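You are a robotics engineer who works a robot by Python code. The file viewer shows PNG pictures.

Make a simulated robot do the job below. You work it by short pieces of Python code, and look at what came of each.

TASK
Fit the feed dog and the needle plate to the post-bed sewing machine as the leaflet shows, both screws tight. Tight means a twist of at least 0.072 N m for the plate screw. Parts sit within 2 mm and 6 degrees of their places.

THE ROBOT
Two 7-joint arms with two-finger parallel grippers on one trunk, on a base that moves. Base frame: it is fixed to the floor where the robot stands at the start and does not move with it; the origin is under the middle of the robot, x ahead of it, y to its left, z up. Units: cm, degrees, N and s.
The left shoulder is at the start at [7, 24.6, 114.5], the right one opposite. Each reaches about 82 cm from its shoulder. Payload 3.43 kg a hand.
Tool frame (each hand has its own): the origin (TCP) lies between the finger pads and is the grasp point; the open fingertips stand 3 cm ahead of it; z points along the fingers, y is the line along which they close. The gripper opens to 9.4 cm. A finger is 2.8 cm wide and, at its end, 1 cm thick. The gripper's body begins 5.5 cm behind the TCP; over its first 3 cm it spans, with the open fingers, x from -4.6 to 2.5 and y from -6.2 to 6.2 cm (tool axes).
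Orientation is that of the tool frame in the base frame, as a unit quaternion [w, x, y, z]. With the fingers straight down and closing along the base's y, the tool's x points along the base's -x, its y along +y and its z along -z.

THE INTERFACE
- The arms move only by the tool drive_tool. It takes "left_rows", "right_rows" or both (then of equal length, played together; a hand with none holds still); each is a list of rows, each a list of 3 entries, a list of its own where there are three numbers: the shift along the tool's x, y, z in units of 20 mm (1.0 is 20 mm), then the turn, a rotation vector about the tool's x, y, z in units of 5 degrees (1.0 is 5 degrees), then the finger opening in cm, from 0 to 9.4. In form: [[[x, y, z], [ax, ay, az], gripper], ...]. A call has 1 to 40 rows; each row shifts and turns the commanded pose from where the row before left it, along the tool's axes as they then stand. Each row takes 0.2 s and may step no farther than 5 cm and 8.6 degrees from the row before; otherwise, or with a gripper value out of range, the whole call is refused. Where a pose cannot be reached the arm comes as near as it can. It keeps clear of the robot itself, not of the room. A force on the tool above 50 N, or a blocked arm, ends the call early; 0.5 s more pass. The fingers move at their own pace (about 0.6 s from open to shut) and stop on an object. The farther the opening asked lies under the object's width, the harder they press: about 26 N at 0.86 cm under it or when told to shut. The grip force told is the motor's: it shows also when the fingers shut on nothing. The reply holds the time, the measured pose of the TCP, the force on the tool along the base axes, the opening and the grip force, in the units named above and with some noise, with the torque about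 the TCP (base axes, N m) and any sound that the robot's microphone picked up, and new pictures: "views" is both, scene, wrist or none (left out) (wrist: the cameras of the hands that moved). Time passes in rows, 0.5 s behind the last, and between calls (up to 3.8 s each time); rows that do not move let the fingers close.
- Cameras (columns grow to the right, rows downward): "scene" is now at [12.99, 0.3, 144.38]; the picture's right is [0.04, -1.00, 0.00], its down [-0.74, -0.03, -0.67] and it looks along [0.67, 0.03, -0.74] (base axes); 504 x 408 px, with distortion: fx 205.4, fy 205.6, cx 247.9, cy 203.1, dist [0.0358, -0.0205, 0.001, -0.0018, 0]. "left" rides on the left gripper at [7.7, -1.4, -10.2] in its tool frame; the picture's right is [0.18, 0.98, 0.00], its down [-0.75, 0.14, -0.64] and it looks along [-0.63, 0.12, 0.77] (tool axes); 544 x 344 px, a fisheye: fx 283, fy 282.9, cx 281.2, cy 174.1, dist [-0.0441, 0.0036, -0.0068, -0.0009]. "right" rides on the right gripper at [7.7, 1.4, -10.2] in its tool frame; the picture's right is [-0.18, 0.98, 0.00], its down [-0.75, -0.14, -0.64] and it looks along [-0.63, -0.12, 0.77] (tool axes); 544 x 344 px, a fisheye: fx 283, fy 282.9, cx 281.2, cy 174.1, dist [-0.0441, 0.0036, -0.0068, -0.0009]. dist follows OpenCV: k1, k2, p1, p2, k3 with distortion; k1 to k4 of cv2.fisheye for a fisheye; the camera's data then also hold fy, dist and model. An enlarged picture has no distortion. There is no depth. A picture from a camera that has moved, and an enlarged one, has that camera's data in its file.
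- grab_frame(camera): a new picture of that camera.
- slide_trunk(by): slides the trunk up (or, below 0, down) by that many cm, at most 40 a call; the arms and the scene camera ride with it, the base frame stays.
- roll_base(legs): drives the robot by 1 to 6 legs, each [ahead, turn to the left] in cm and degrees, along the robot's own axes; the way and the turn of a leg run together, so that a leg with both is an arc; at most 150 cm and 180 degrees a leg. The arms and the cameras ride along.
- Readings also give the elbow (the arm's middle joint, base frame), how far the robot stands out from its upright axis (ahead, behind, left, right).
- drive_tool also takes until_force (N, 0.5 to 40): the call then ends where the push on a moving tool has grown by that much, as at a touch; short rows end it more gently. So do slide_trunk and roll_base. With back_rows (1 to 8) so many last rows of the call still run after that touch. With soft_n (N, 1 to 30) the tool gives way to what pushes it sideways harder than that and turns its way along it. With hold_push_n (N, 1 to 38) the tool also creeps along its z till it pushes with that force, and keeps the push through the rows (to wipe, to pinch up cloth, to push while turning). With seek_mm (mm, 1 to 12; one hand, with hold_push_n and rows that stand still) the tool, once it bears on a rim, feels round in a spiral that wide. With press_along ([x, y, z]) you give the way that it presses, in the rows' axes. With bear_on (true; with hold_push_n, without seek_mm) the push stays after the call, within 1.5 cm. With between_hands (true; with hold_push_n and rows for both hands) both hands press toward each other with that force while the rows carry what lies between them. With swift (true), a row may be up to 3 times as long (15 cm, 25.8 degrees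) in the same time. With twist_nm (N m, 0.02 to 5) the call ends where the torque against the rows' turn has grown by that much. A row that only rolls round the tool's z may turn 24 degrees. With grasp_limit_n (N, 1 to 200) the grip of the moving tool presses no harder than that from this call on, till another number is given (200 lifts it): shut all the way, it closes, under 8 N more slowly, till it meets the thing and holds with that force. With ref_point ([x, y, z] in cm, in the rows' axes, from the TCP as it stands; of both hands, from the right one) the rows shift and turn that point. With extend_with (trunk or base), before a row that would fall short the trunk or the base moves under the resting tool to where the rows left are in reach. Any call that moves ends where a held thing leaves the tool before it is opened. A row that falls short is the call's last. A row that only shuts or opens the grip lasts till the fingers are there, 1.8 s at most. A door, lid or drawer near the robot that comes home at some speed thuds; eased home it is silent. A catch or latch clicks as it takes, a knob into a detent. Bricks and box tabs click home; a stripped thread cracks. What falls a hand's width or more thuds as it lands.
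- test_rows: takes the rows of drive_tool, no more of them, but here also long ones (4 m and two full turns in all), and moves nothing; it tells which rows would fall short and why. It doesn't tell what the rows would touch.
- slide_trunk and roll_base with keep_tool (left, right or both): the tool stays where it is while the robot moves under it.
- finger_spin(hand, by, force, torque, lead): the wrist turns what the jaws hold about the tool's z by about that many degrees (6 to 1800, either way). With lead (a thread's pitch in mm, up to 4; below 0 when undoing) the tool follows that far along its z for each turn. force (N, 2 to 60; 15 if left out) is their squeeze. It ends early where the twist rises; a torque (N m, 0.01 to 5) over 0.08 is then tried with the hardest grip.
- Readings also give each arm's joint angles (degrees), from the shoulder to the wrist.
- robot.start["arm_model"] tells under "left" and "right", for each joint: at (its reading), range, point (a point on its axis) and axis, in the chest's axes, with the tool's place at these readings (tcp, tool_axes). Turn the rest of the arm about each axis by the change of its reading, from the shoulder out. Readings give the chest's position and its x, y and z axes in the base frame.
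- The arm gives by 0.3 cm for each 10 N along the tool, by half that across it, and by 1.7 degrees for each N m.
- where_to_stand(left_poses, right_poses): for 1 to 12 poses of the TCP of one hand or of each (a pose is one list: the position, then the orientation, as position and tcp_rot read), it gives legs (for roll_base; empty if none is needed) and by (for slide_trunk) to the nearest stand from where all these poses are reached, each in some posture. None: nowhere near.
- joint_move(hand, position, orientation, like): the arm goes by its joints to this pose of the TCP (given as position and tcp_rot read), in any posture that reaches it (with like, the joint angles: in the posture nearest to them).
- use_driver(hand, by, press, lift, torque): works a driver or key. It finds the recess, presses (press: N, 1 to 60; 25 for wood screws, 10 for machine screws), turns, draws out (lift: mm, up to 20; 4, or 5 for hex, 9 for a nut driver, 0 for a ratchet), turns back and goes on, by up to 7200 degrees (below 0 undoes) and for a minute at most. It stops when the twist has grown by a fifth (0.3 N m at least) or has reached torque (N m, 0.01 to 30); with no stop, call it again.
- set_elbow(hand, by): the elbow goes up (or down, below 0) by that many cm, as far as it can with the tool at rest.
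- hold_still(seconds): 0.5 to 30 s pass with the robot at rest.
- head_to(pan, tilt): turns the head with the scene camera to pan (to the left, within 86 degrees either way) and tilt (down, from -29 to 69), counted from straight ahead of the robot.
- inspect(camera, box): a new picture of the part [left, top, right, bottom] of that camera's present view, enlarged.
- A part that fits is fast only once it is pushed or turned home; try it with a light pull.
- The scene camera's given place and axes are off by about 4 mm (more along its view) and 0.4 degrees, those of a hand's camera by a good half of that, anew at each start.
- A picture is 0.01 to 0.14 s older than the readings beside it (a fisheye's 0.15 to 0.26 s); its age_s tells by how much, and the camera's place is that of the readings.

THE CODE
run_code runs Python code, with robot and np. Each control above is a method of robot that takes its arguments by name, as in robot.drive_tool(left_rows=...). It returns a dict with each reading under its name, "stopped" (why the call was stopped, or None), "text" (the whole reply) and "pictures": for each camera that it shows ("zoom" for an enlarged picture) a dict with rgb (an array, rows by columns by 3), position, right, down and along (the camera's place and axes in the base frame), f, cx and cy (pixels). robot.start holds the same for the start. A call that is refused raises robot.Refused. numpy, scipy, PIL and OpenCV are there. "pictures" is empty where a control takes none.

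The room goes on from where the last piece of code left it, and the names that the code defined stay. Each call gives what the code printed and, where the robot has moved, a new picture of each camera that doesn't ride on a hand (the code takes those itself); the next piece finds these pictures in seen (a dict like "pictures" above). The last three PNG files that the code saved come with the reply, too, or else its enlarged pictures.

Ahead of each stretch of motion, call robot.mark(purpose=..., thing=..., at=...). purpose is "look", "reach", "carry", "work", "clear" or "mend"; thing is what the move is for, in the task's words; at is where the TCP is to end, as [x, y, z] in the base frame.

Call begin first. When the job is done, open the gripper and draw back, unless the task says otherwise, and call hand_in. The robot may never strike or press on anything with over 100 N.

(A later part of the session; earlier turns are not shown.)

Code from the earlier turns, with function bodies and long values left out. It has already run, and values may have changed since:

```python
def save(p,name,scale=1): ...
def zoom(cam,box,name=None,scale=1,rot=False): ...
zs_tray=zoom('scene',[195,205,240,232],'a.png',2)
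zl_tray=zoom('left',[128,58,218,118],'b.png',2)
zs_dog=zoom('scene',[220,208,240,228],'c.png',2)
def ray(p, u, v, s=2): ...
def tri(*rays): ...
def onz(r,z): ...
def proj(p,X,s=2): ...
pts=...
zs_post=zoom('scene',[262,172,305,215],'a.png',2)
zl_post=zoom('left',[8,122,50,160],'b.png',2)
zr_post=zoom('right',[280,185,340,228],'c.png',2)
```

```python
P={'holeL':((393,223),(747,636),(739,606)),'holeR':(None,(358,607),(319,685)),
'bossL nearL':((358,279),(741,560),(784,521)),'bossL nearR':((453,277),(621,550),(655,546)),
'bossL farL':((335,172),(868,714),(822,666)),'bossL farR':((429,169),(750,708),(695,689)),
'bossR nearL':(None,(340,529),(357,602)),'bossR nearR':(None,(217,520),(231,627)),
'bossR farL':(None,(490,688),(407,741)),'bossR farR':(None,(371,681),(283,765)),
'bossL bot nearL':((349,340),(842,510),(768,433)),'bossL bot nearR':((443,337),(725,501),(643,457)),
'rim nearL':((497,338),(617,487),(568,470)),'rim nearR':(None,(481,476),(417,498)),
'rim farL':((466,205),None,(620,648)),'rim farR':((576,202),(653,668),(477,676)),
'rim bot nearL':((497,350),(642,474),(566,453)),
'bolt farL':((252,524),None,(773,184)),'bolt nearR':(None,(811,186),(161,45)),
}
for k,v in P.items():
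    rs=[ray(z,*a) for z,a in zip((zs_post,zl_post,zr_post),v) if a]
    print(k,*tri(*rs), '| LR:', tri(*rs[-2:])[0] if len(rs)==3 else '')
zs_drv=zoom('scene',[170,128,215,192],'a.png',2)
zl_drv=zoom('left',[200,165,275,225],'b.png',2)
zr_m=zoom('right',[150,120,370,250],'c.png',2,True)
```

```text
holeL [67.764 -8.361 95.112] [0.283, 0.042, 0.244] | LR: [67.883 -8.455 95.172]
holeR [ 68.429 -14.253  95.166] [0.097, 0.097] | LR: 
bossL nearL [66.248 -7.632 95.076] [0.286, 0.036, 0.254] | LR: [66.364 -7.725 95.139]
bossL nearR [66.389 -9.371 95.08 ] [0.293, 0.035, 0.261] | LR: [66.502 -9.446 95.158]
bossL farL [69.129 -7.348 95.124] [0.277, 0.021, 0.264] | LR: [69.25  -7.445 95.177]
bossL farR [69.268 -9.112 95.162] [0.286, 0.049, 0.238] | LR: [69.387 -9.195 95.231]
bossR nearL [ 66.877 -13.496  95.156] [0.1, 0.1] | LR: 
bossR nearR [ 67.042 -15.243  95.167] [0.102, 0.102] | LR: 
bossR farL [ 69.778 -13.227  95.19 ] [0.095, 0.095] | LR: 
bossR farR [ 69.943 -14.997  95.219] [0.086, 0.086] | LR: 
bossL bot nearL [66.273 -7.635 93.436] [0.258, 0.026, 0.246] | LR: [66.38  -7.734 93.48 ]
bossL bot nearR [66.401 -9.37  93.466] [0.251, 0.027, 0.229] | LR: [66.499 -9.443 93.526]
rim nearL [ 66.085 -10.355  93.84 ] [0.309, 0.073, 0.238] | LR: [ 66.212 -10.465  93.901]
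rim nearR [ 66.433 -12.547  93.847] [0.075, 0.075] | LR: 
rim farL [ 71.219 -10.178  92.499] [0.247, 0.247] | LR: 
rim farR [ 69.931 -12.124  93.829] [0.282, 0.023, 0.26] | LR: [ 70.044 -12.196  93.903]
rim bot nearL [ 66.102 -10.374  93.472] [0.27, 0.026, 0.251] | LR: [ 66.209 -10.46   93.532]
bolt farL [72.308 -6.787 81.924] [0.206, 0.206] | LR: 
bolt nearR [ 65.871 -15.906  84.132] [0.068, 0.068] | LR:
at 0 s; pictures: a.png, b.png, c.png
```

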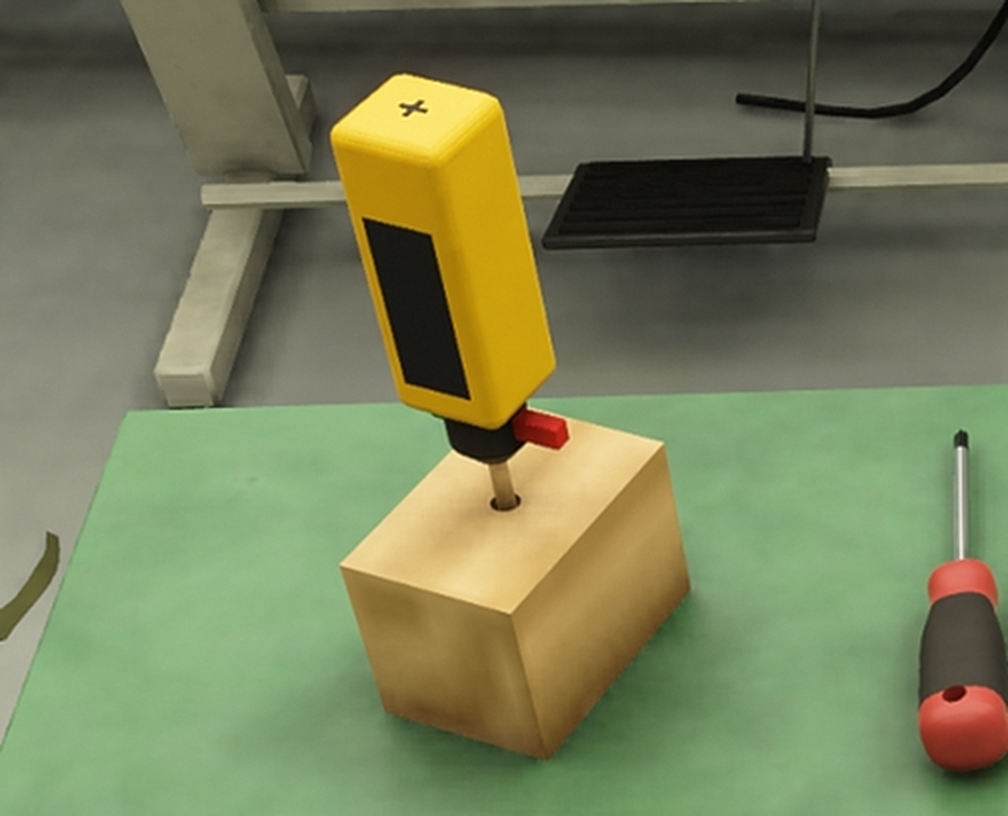

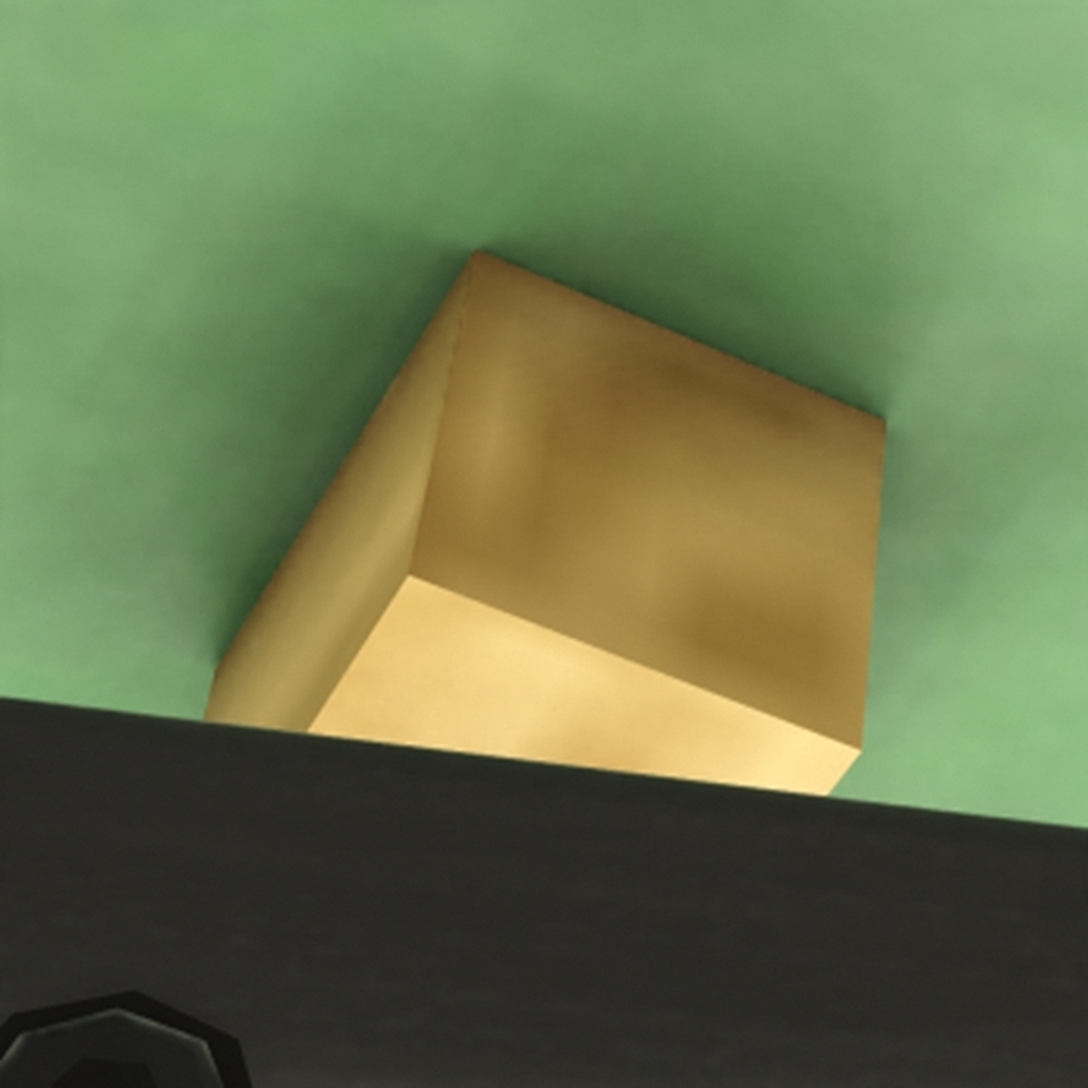

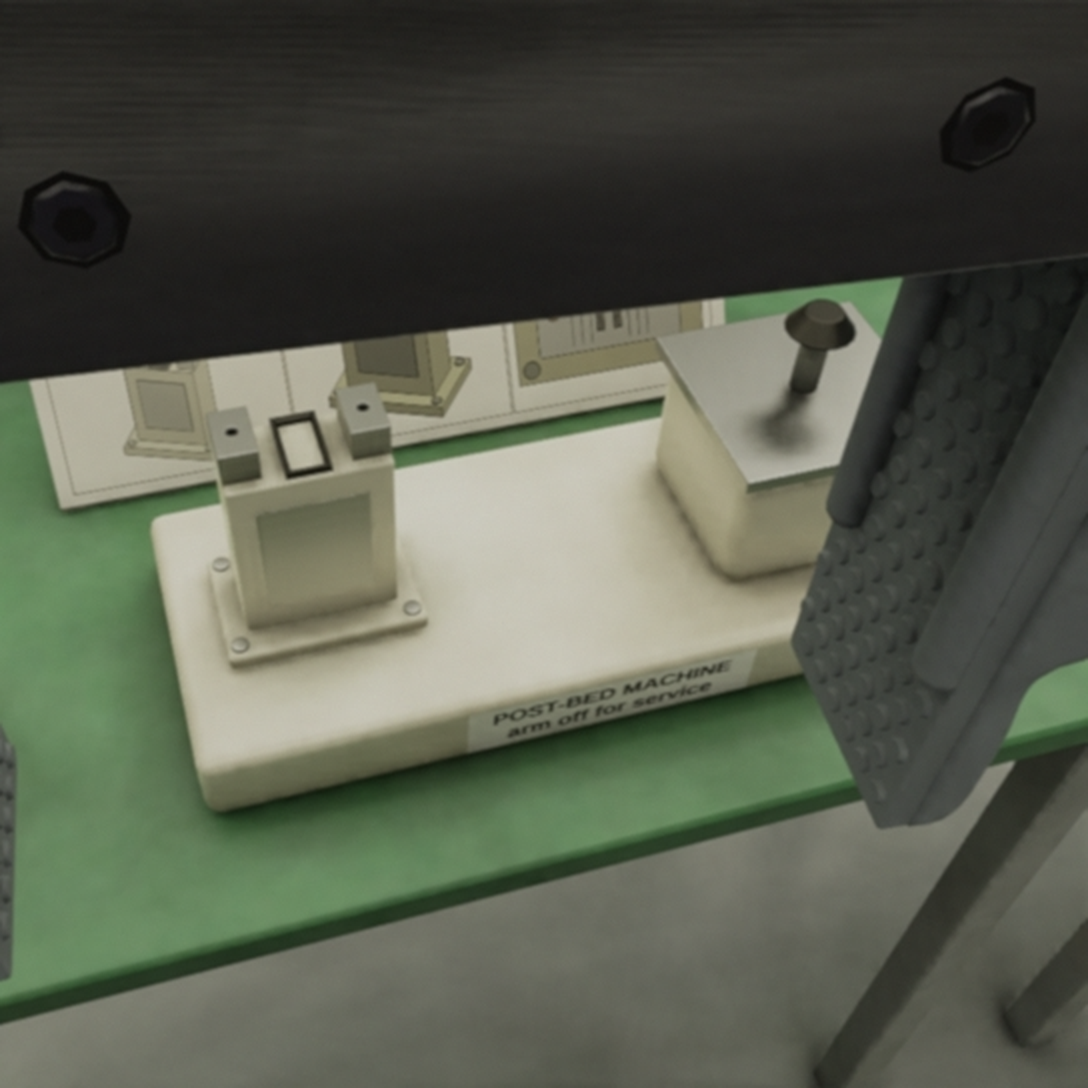

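```python
for k,(a,b) in {'blk top nearL':((341,566),(861,750)),'blk top nearR':((512,614),(409,575)),'blk bot nearR':((546,759),(477,250)),'blk bot nearL':((385,710),(886,421)),'blk bot farR':((691,590),(216,672))}.items():
    print(k,*tri(ray(zs_drv,*a),ray(zl_drv,*b)))
ztop=84.6
H=onz(ray(zs_drv,505,502),ztop); print('hole',H,'farR',onz(ray(zs_drv,663,443),ztop))
def on_vertical(r,xy):
    return tri(r,(np.array([xy[0],xy[1],0.]),np.array([0,0,1.])))
print('top',on_vertical(ray(zs_drv,413,108),H))
T=on_vertical(ray(zs_drv,413,108),H)[0]
for c in [(331,132),(400,70),(502,97),(438,166)]: print(onz(ray(zs_drv,*c),T[2]-0.15))
zs_all=zoom('scene',[120,110,430,270],'a.png',2)
zs_bar=zoom('scene',[183,152,203,172],'b.png',2)
zf=zoom('scene',[60,120,170,200],'c.png',2)
```

```text
blk top nearL [83.704 33.238 85.713] [0.077, 0.077]
blk top nearR [81.529 26.789 85.595] [0.082, 0.082]
blk bot nearR [81.313 26.798 79.001] [0.095, 0.095]
blk bot nearL [83.536 33.191 79.097] [0.065, 0.065]
blk bot farR [91.159 23.259 78.84 ] [0.149, 0.149]
hole [88.754 28.827 84.6  ] farR [92.475 23.709 84.6  ]
top (array([ 88.783,  28.749, 100.293]), [0.083, 0.083])
[ 87.529  31.017 100.143]
[ 91.41   29.765 100.143]
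[ 89.851  26.063 100.143]
[ 85.668  27.155 100.143]
at 0 s; pictures: a.png, b.png, c.png
```

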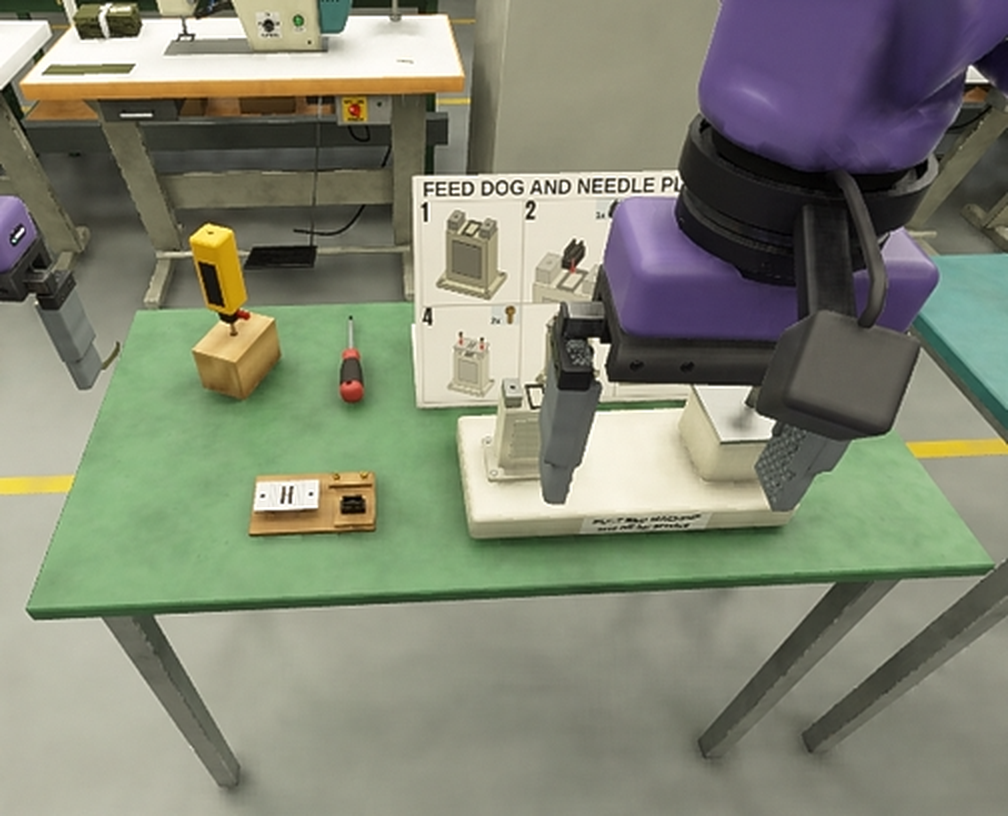

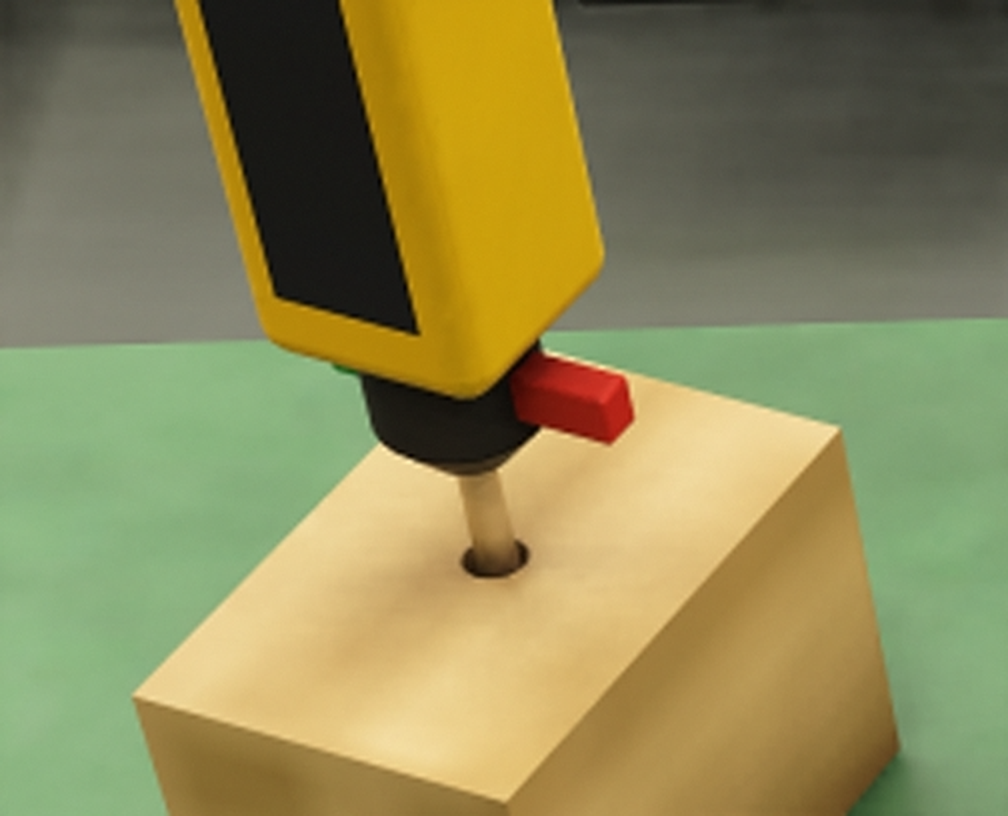

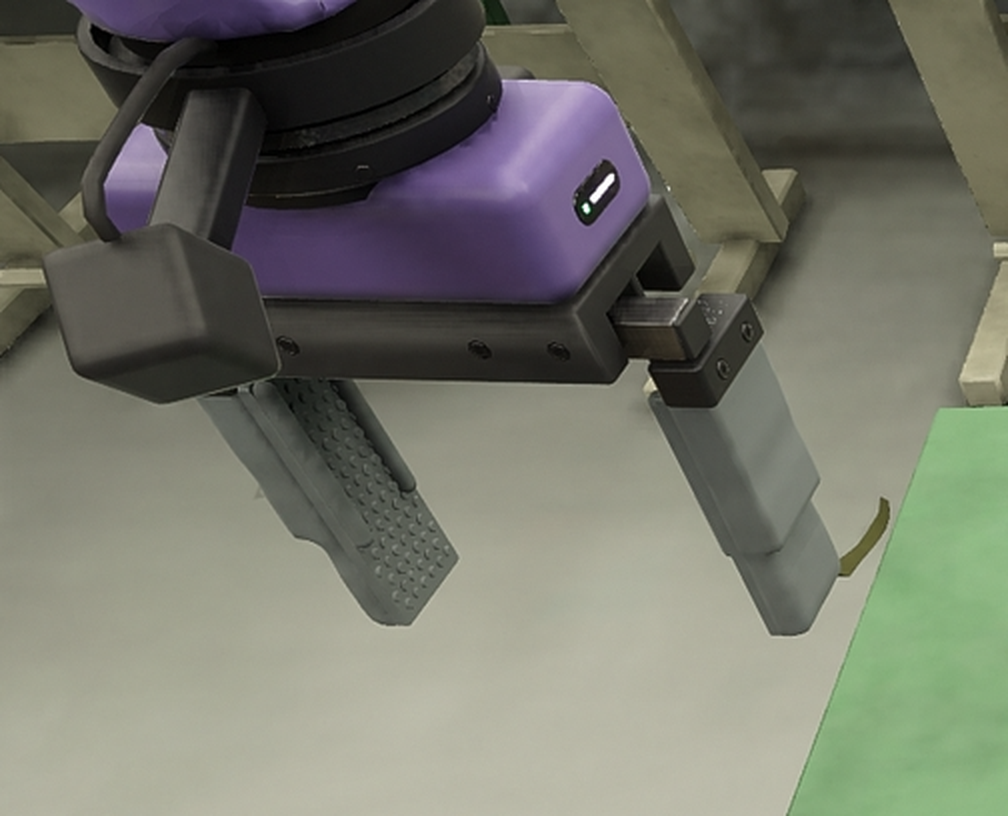

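```python
from scipy.spatial.transform import Rotation as Rot, Slerp
from scipy.interpolate import PchipInterpolator
R0=Rot.from_quat([0,1,0,0])
def RY(yaw): return Rot.from_euler('z',yaw,degrees=True)*R0
def q2R(q): return Rot.from_quat([q[1],q[2],q[3],q[0]])
def R2q(R):
    q=R.as_quat(); return [float(q[3]),float(q[0]),float(q[1]),float(q[2])]
def rows_from(p0,Rr,seq):
    rows=[];p=np.array(p0,float);R=Rr
    for (p1,R1,g) in seq:
        d=R.inv().apply(np.array(p1,float)-p)/2.0
        w=np.degrees((R.inv()*R1).as_rotvec())/5.0
        rows.append([[float(x) for x in d],[float(x) for x in w],float(g)])
        p=np.array(p1,float);R=R1
    return rows
S=robot.start
psi=5.4
# leaflet
zlf=zoom('left',[0,140,130,300])
print('leaflet bottom L',onz(ray(zs_all,416,407),78.9))
print('table front',onz(ray(zs_all,28,608),78.6),onz(ray(zs_all,993,565),78.6))
print('leaflet top R (left cam ray)',[onz(ray(zlf,1359-1203,1359-940,2.5),z) for z in (100,105,110)])
print('leaflet top L',[onz(ray(zs_all,413,176),z) for z in (100,105,110)])
def pose(p,yaw): return list(p)+R2q(RY(yaw))
L=[pose((87.5,28.4,98),-19),pose((87.5,28.4,108),-19),pose((66.4,11.9,99),-19),pose((68,-8.4,114),-19),pose((68.4,-14.3,117),-19)]
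Rp=[pose((61.9,9.4,83.5),psi),pose((68.2,-11.4,97),psi-90),pose((63.2,17.5,83.2),psi-90)]
print(robot.where_to_stand(left_poses=L,right_poses=Rp)['text'])
for dx in (24,):
    o=np.array([dx,0,0])
    for sg in (-1,1):
        seq=[(np.array(p)-o,RY(y),5) for p,y in [((61.9,9.4,95),psi),((61.9,9.4,83.5),psi),((61.9,9.4,102),psi+sg*30),((68.2,-11.4,102),psi+sg*90),((68.2,-11.4,97),psi+sg*90),((63.2,17.5,102),psi+sg*90),((63.2,17.5,83.2),psi+sg*90)]]
        print(dx,sg,robot.test_rows(right_rows=rows_from(S['right_position'],q2R(S['right_tcp_rot']),seq))['text'])
    for y in (-19,-109,71):
        seq=[(np.array(p)-o,RY(y),5) for p in [(87.5,28.4,108),(87.5,28.4,98),(87.5,28.4,108),(66.4,11.9,108),(66.4,11.9,99),(66.4,11.9,117),(68,-8.4,117),(68.4,-14.3,117),(68.4,-14.3,112)]]
        print(dx,y,robot.test_rows(left_rows=rows_from(S['left_position'],q2R(S['left_tcp_rot']),seq))['text'])
```

```text
leaflet bottom L [80.784  2.717 78.9  ]
table front [48.138 43.728 78.6  ] [ 57.665 -64.049  78.6  ]
leaflet top R (left cam ray) [array([115.291, -57.592, 100.   ]), array([ 99.784, -38.782, 105.   ]), array([ 84.277, -19.973, 110.   ])]
leaflet top L [array([105.716,   4.076, 100.   ]), array([ 95.27 ,   3.651, 105.   ]), array([ 84.823,   3.225, 110.   ])]
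legs: [[0.0, 26.6], [33.54, 0.0], [0.0, -56.6]]
by: 0.0
24 -1 every row is in reach
24 1 right hand would fall short: row 4, 5, 6, 7 (row 4: joint 7 at its end (1 is at the shoulder); short by 16.9 cm and 47.0 degrees; another posture of the arm reaches the last pose; with extend_with the robot looks for a place from which the rows are in reach)
24 -19 left hand would fall short: row 9 (row 9: the arm would meet the other arm; short by 3.7 cm and 0.0 degrees; the last pose is in reach with the trunk moved by -5.0 cm; with extend_with the robot looks for a place from which the rows are in reach)
24 -109 left hand would fall short: row 9 (row 9: the arm would meet the other arm; short by 3.9 cm and 0.0 degrees; another posture of the arm reaches the last pose; with extend_with the robot looks for a place from which the rows are in reach)
24 71 left hand would fall short: row 8, 9 (row 8: the arm would meet the robot's body; short by 1.0 cm and 0.0 degrees; the last pose is in reach with the trunk moved by -5.0 cm; with extend_with the robot looks for a place from which the rows are in reach)
at 0 s; pictures: scene, 023_zoom.png
```

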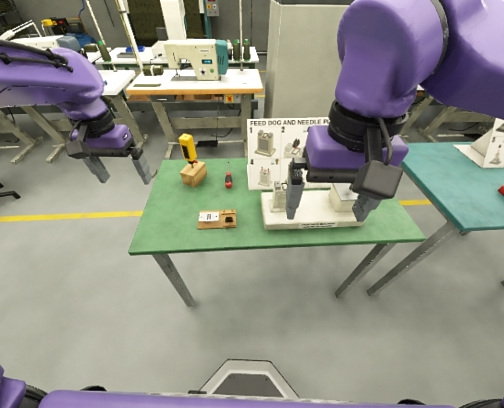

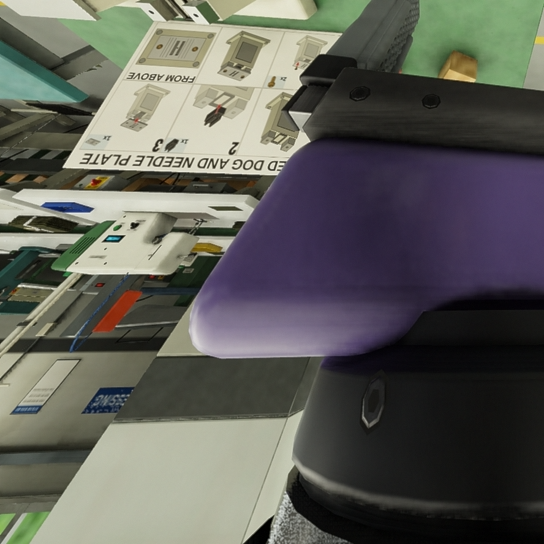

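```python
robot.mark(purpose='reach',thing='feed dog',at=[58.2,-10.7,122.2])
S=robot.roll_base(legs=[[24,0]])
print(S['text'])
r=robot.grab_frame(camera='right'); save(r['pictures']['right'],'b.png',2)
r=robot.grab_frame(camera='left'); save(r['pictures']['left'],'c.png',2)
```

```text
t: 2.2
left_position: [74.91, 31.41, 112.99]
left_tcp_rot: [-0.001, 0.001, 1.0, 0.0]
left_contact_force: [0.4, 0.6, 0.1]
left_ft_torque: [0.03, -0.02, -0.01]
left_width: 9.41
left_grip_force: 0.1
left_joint angles: [160.7, -1.5, -12.2, 91.8, 29.4, -82.5, 10.6]
left_elbow: [43.3, 24.56, 140.9]
right_position: [58.13, -10.68, 122.17]
right_tcp_rot: [-0.001, 0.0, 1.0, 0.0]
right_contact_force: [0.7, -0.8, -0.3]
right_ft_torque: [-0.02, 0.03, 0.01]
right_width: 9.39
right_grip_force: 0.0
right_joint angles: [151.7, 38.3, 71.4, 110.5, 101.5, 117.8, -152.9]
right_elbow: [43.26, -40.59, 135.64]
trunk travel left (down, up): [-72.5, 11.5]
robot x, y, heading: [23.69, -0.22, -0.0]
stands out: [55.8, 27.2, 37.7, 47.4]
chest position: [23.95, -0.09, 114.6]
chest axes: [[1.0, -0.0005, -0.0013], [0.0005, 1.0, 0.0001], [0.0013, -0.0001, 1.0]]
head pan, tilt: [2.1, 47.7]
at 2 s; pictures: scene, b.png, c.png
```

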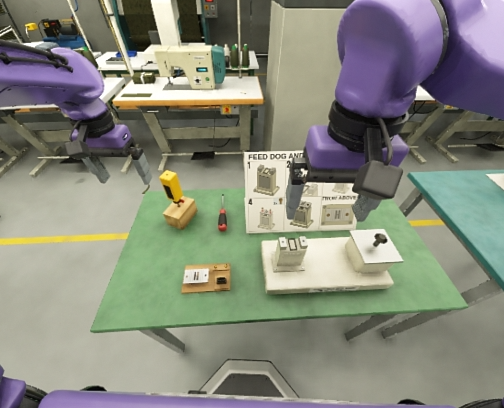

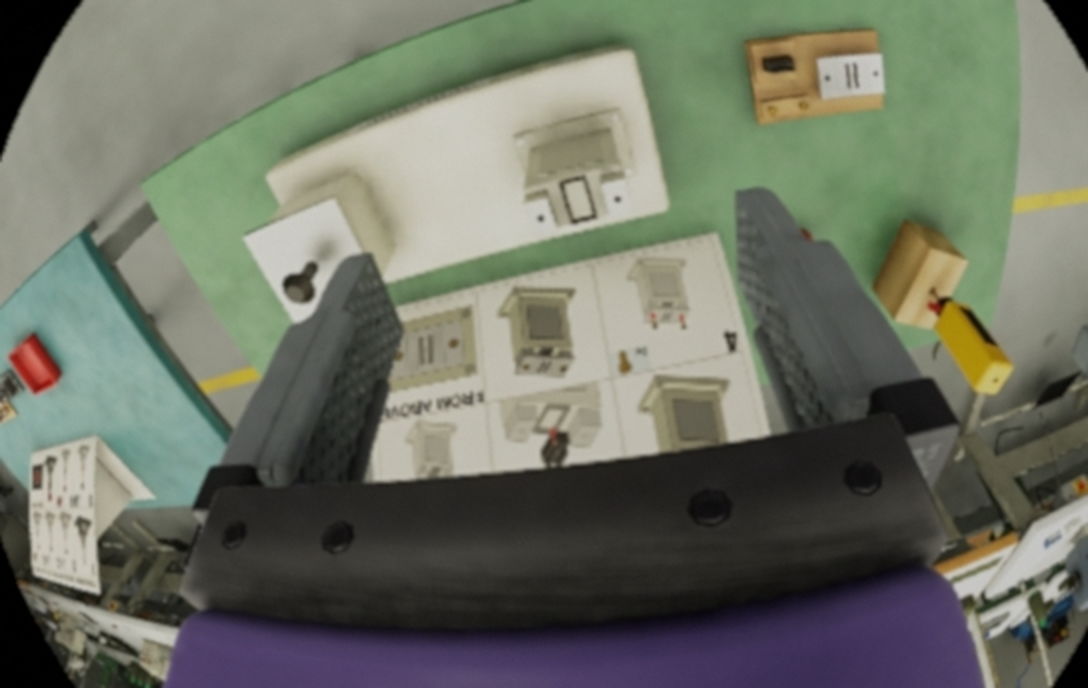

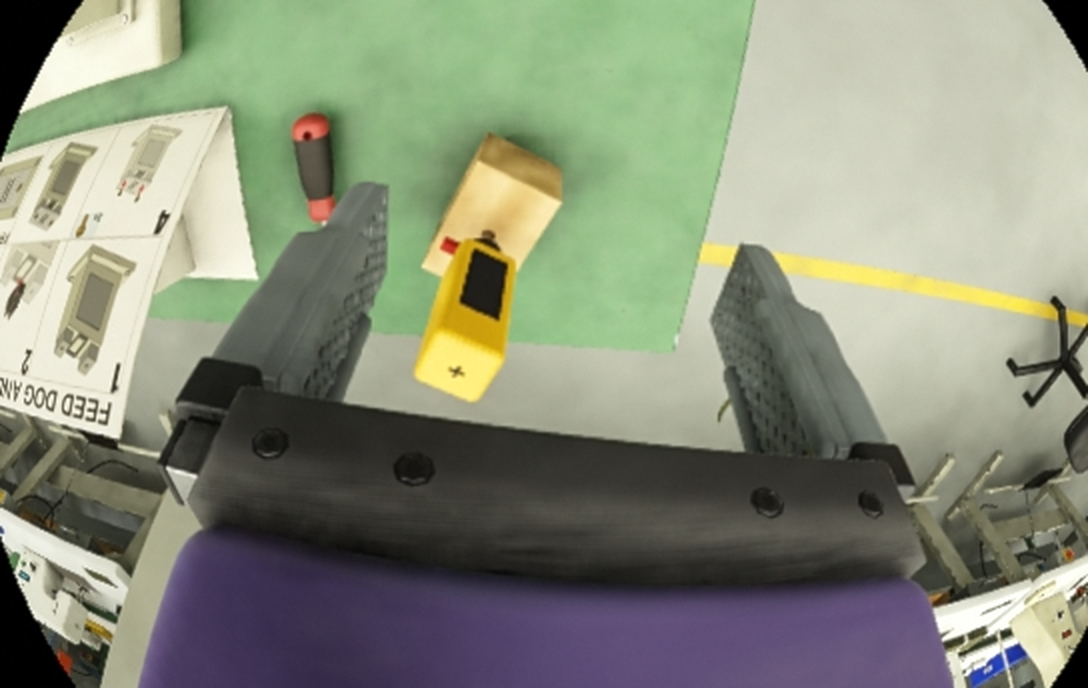

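```python
zr_post2=zoom('right',[255,75,325,125],'a.png',2)
zr_tray2=zoom('right',[368,10,448,66],'b.png',2)
zs_post2=zoom('scene',[272,230,314,266],'c.png',2)
for z in (zr_post2,zr_tray2,zs_post2): print({k:v for k,v in z.items() if k!='rgb'})
for i in range(3):
    p=robot.grab_frame(camera='right'); print(p['text']); p=p['pictures']['right']; print(p['position'],p['along'],p['right'])
```

```text
{'position': array([ 50.54,  -9.23, 132.43]), 'right': array([ 0.185,  0.983, -0.001]), 'down': array([ 0.755, -0.142,  0.64 ]), 'along': array([ 0.629, -0.119, -0.768]), 'f': 2029.3, 'cx': 204.7, 'cy': 826.6, 'age_s': 0.196}
{'position': array([ 50.54,  -9.23, 132.43]), 'right': array([ 0.185,  0.983, -0.001]), 'down': array([ 0.755, -0.142,  0.64 ]), 'along': array([ 0.629, -0.119, -0.768]), 'f': 1128.6, 'cx': -381.7, 'cy': 964.9, 'age_s': 0.196}
{'position': array([ 36.98,   0.29, 144.37]), 'right': array([ 0.037, -0.999, -0.   ]), 'down': array([-0.74 , -0.027, -0.672]), 'along': array([ 0.671,  0.025, -0.741]), 'f': 2341.9, 'cx': -261.6, 'cy': -305.9, 'age_s': 0.036}
taken
[ 50.54  -9.23 132.43] [ 0.629 -0.119 -0.768] [ 0.185  0.983 -0.001]
taken
[ 50.54  -9.23 132.43] [ 0.629 -0.119 -0.768] [ 0.185  0.983 -0.001]
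taken
[ 50.54  -9.23 132.43] [ 0.629 -0.119 -0.768] [ 0.185  0.983 -0.001]
at 2 s; pictures: a.png, b.png, c.png
```

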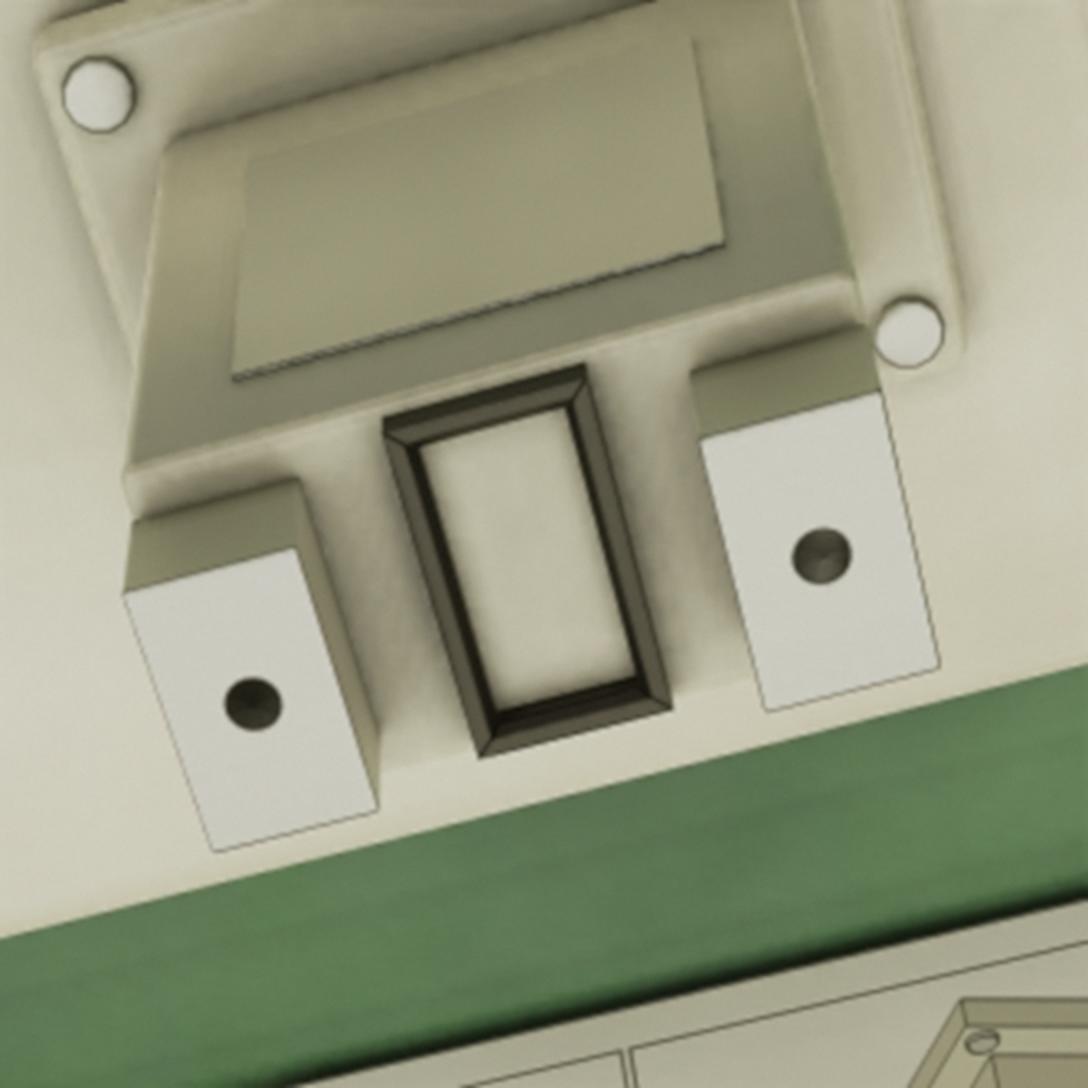

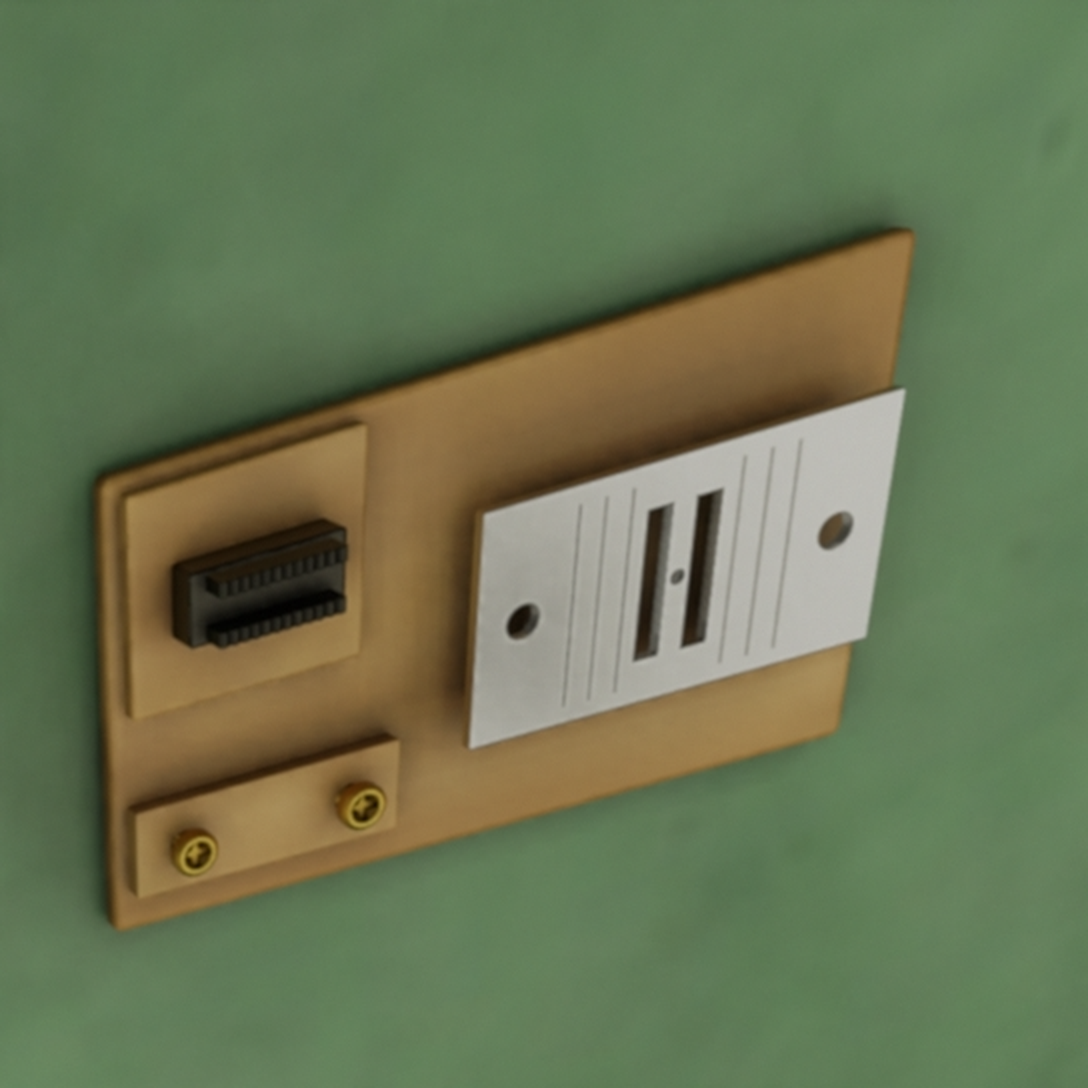

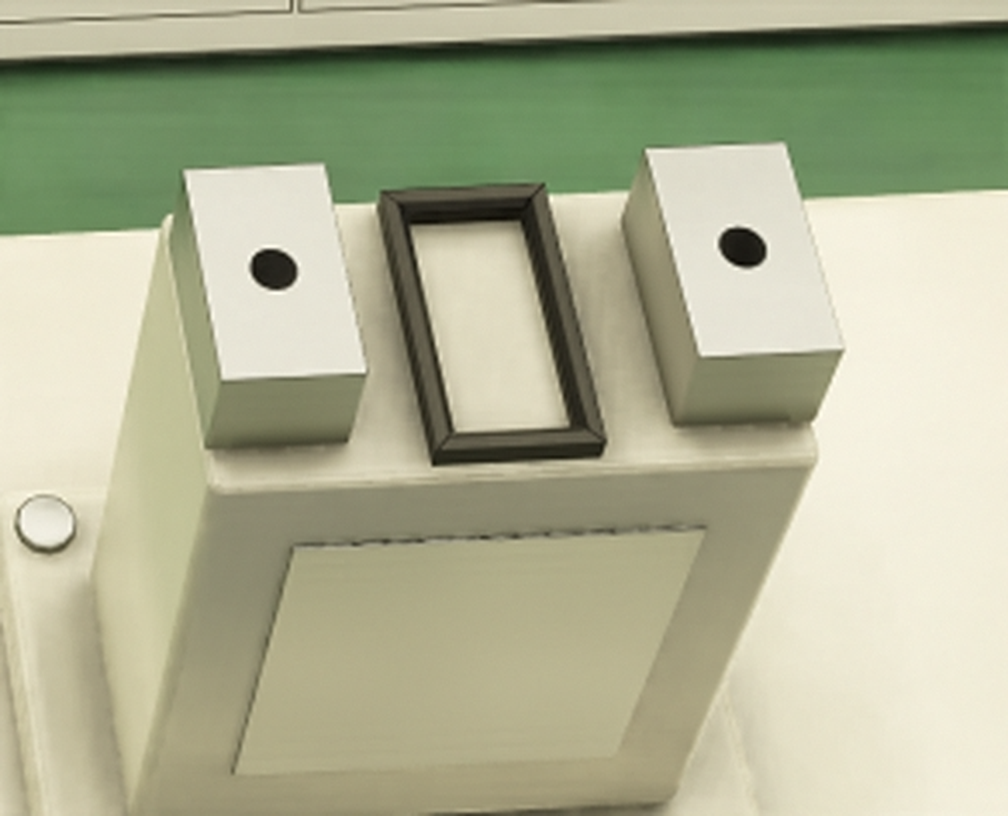

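```python
zs_tray2=zoom('scene',[178,256,236,298],'a.png',2)
zl_drv2=zoom('left',[195,60,295,210],'b.png',2)
zr_drv2=zoom('right',[430,105,515,205],'c.png',2)
```

```text
at 2 s; pictures: a.png, b.png, c.png
```

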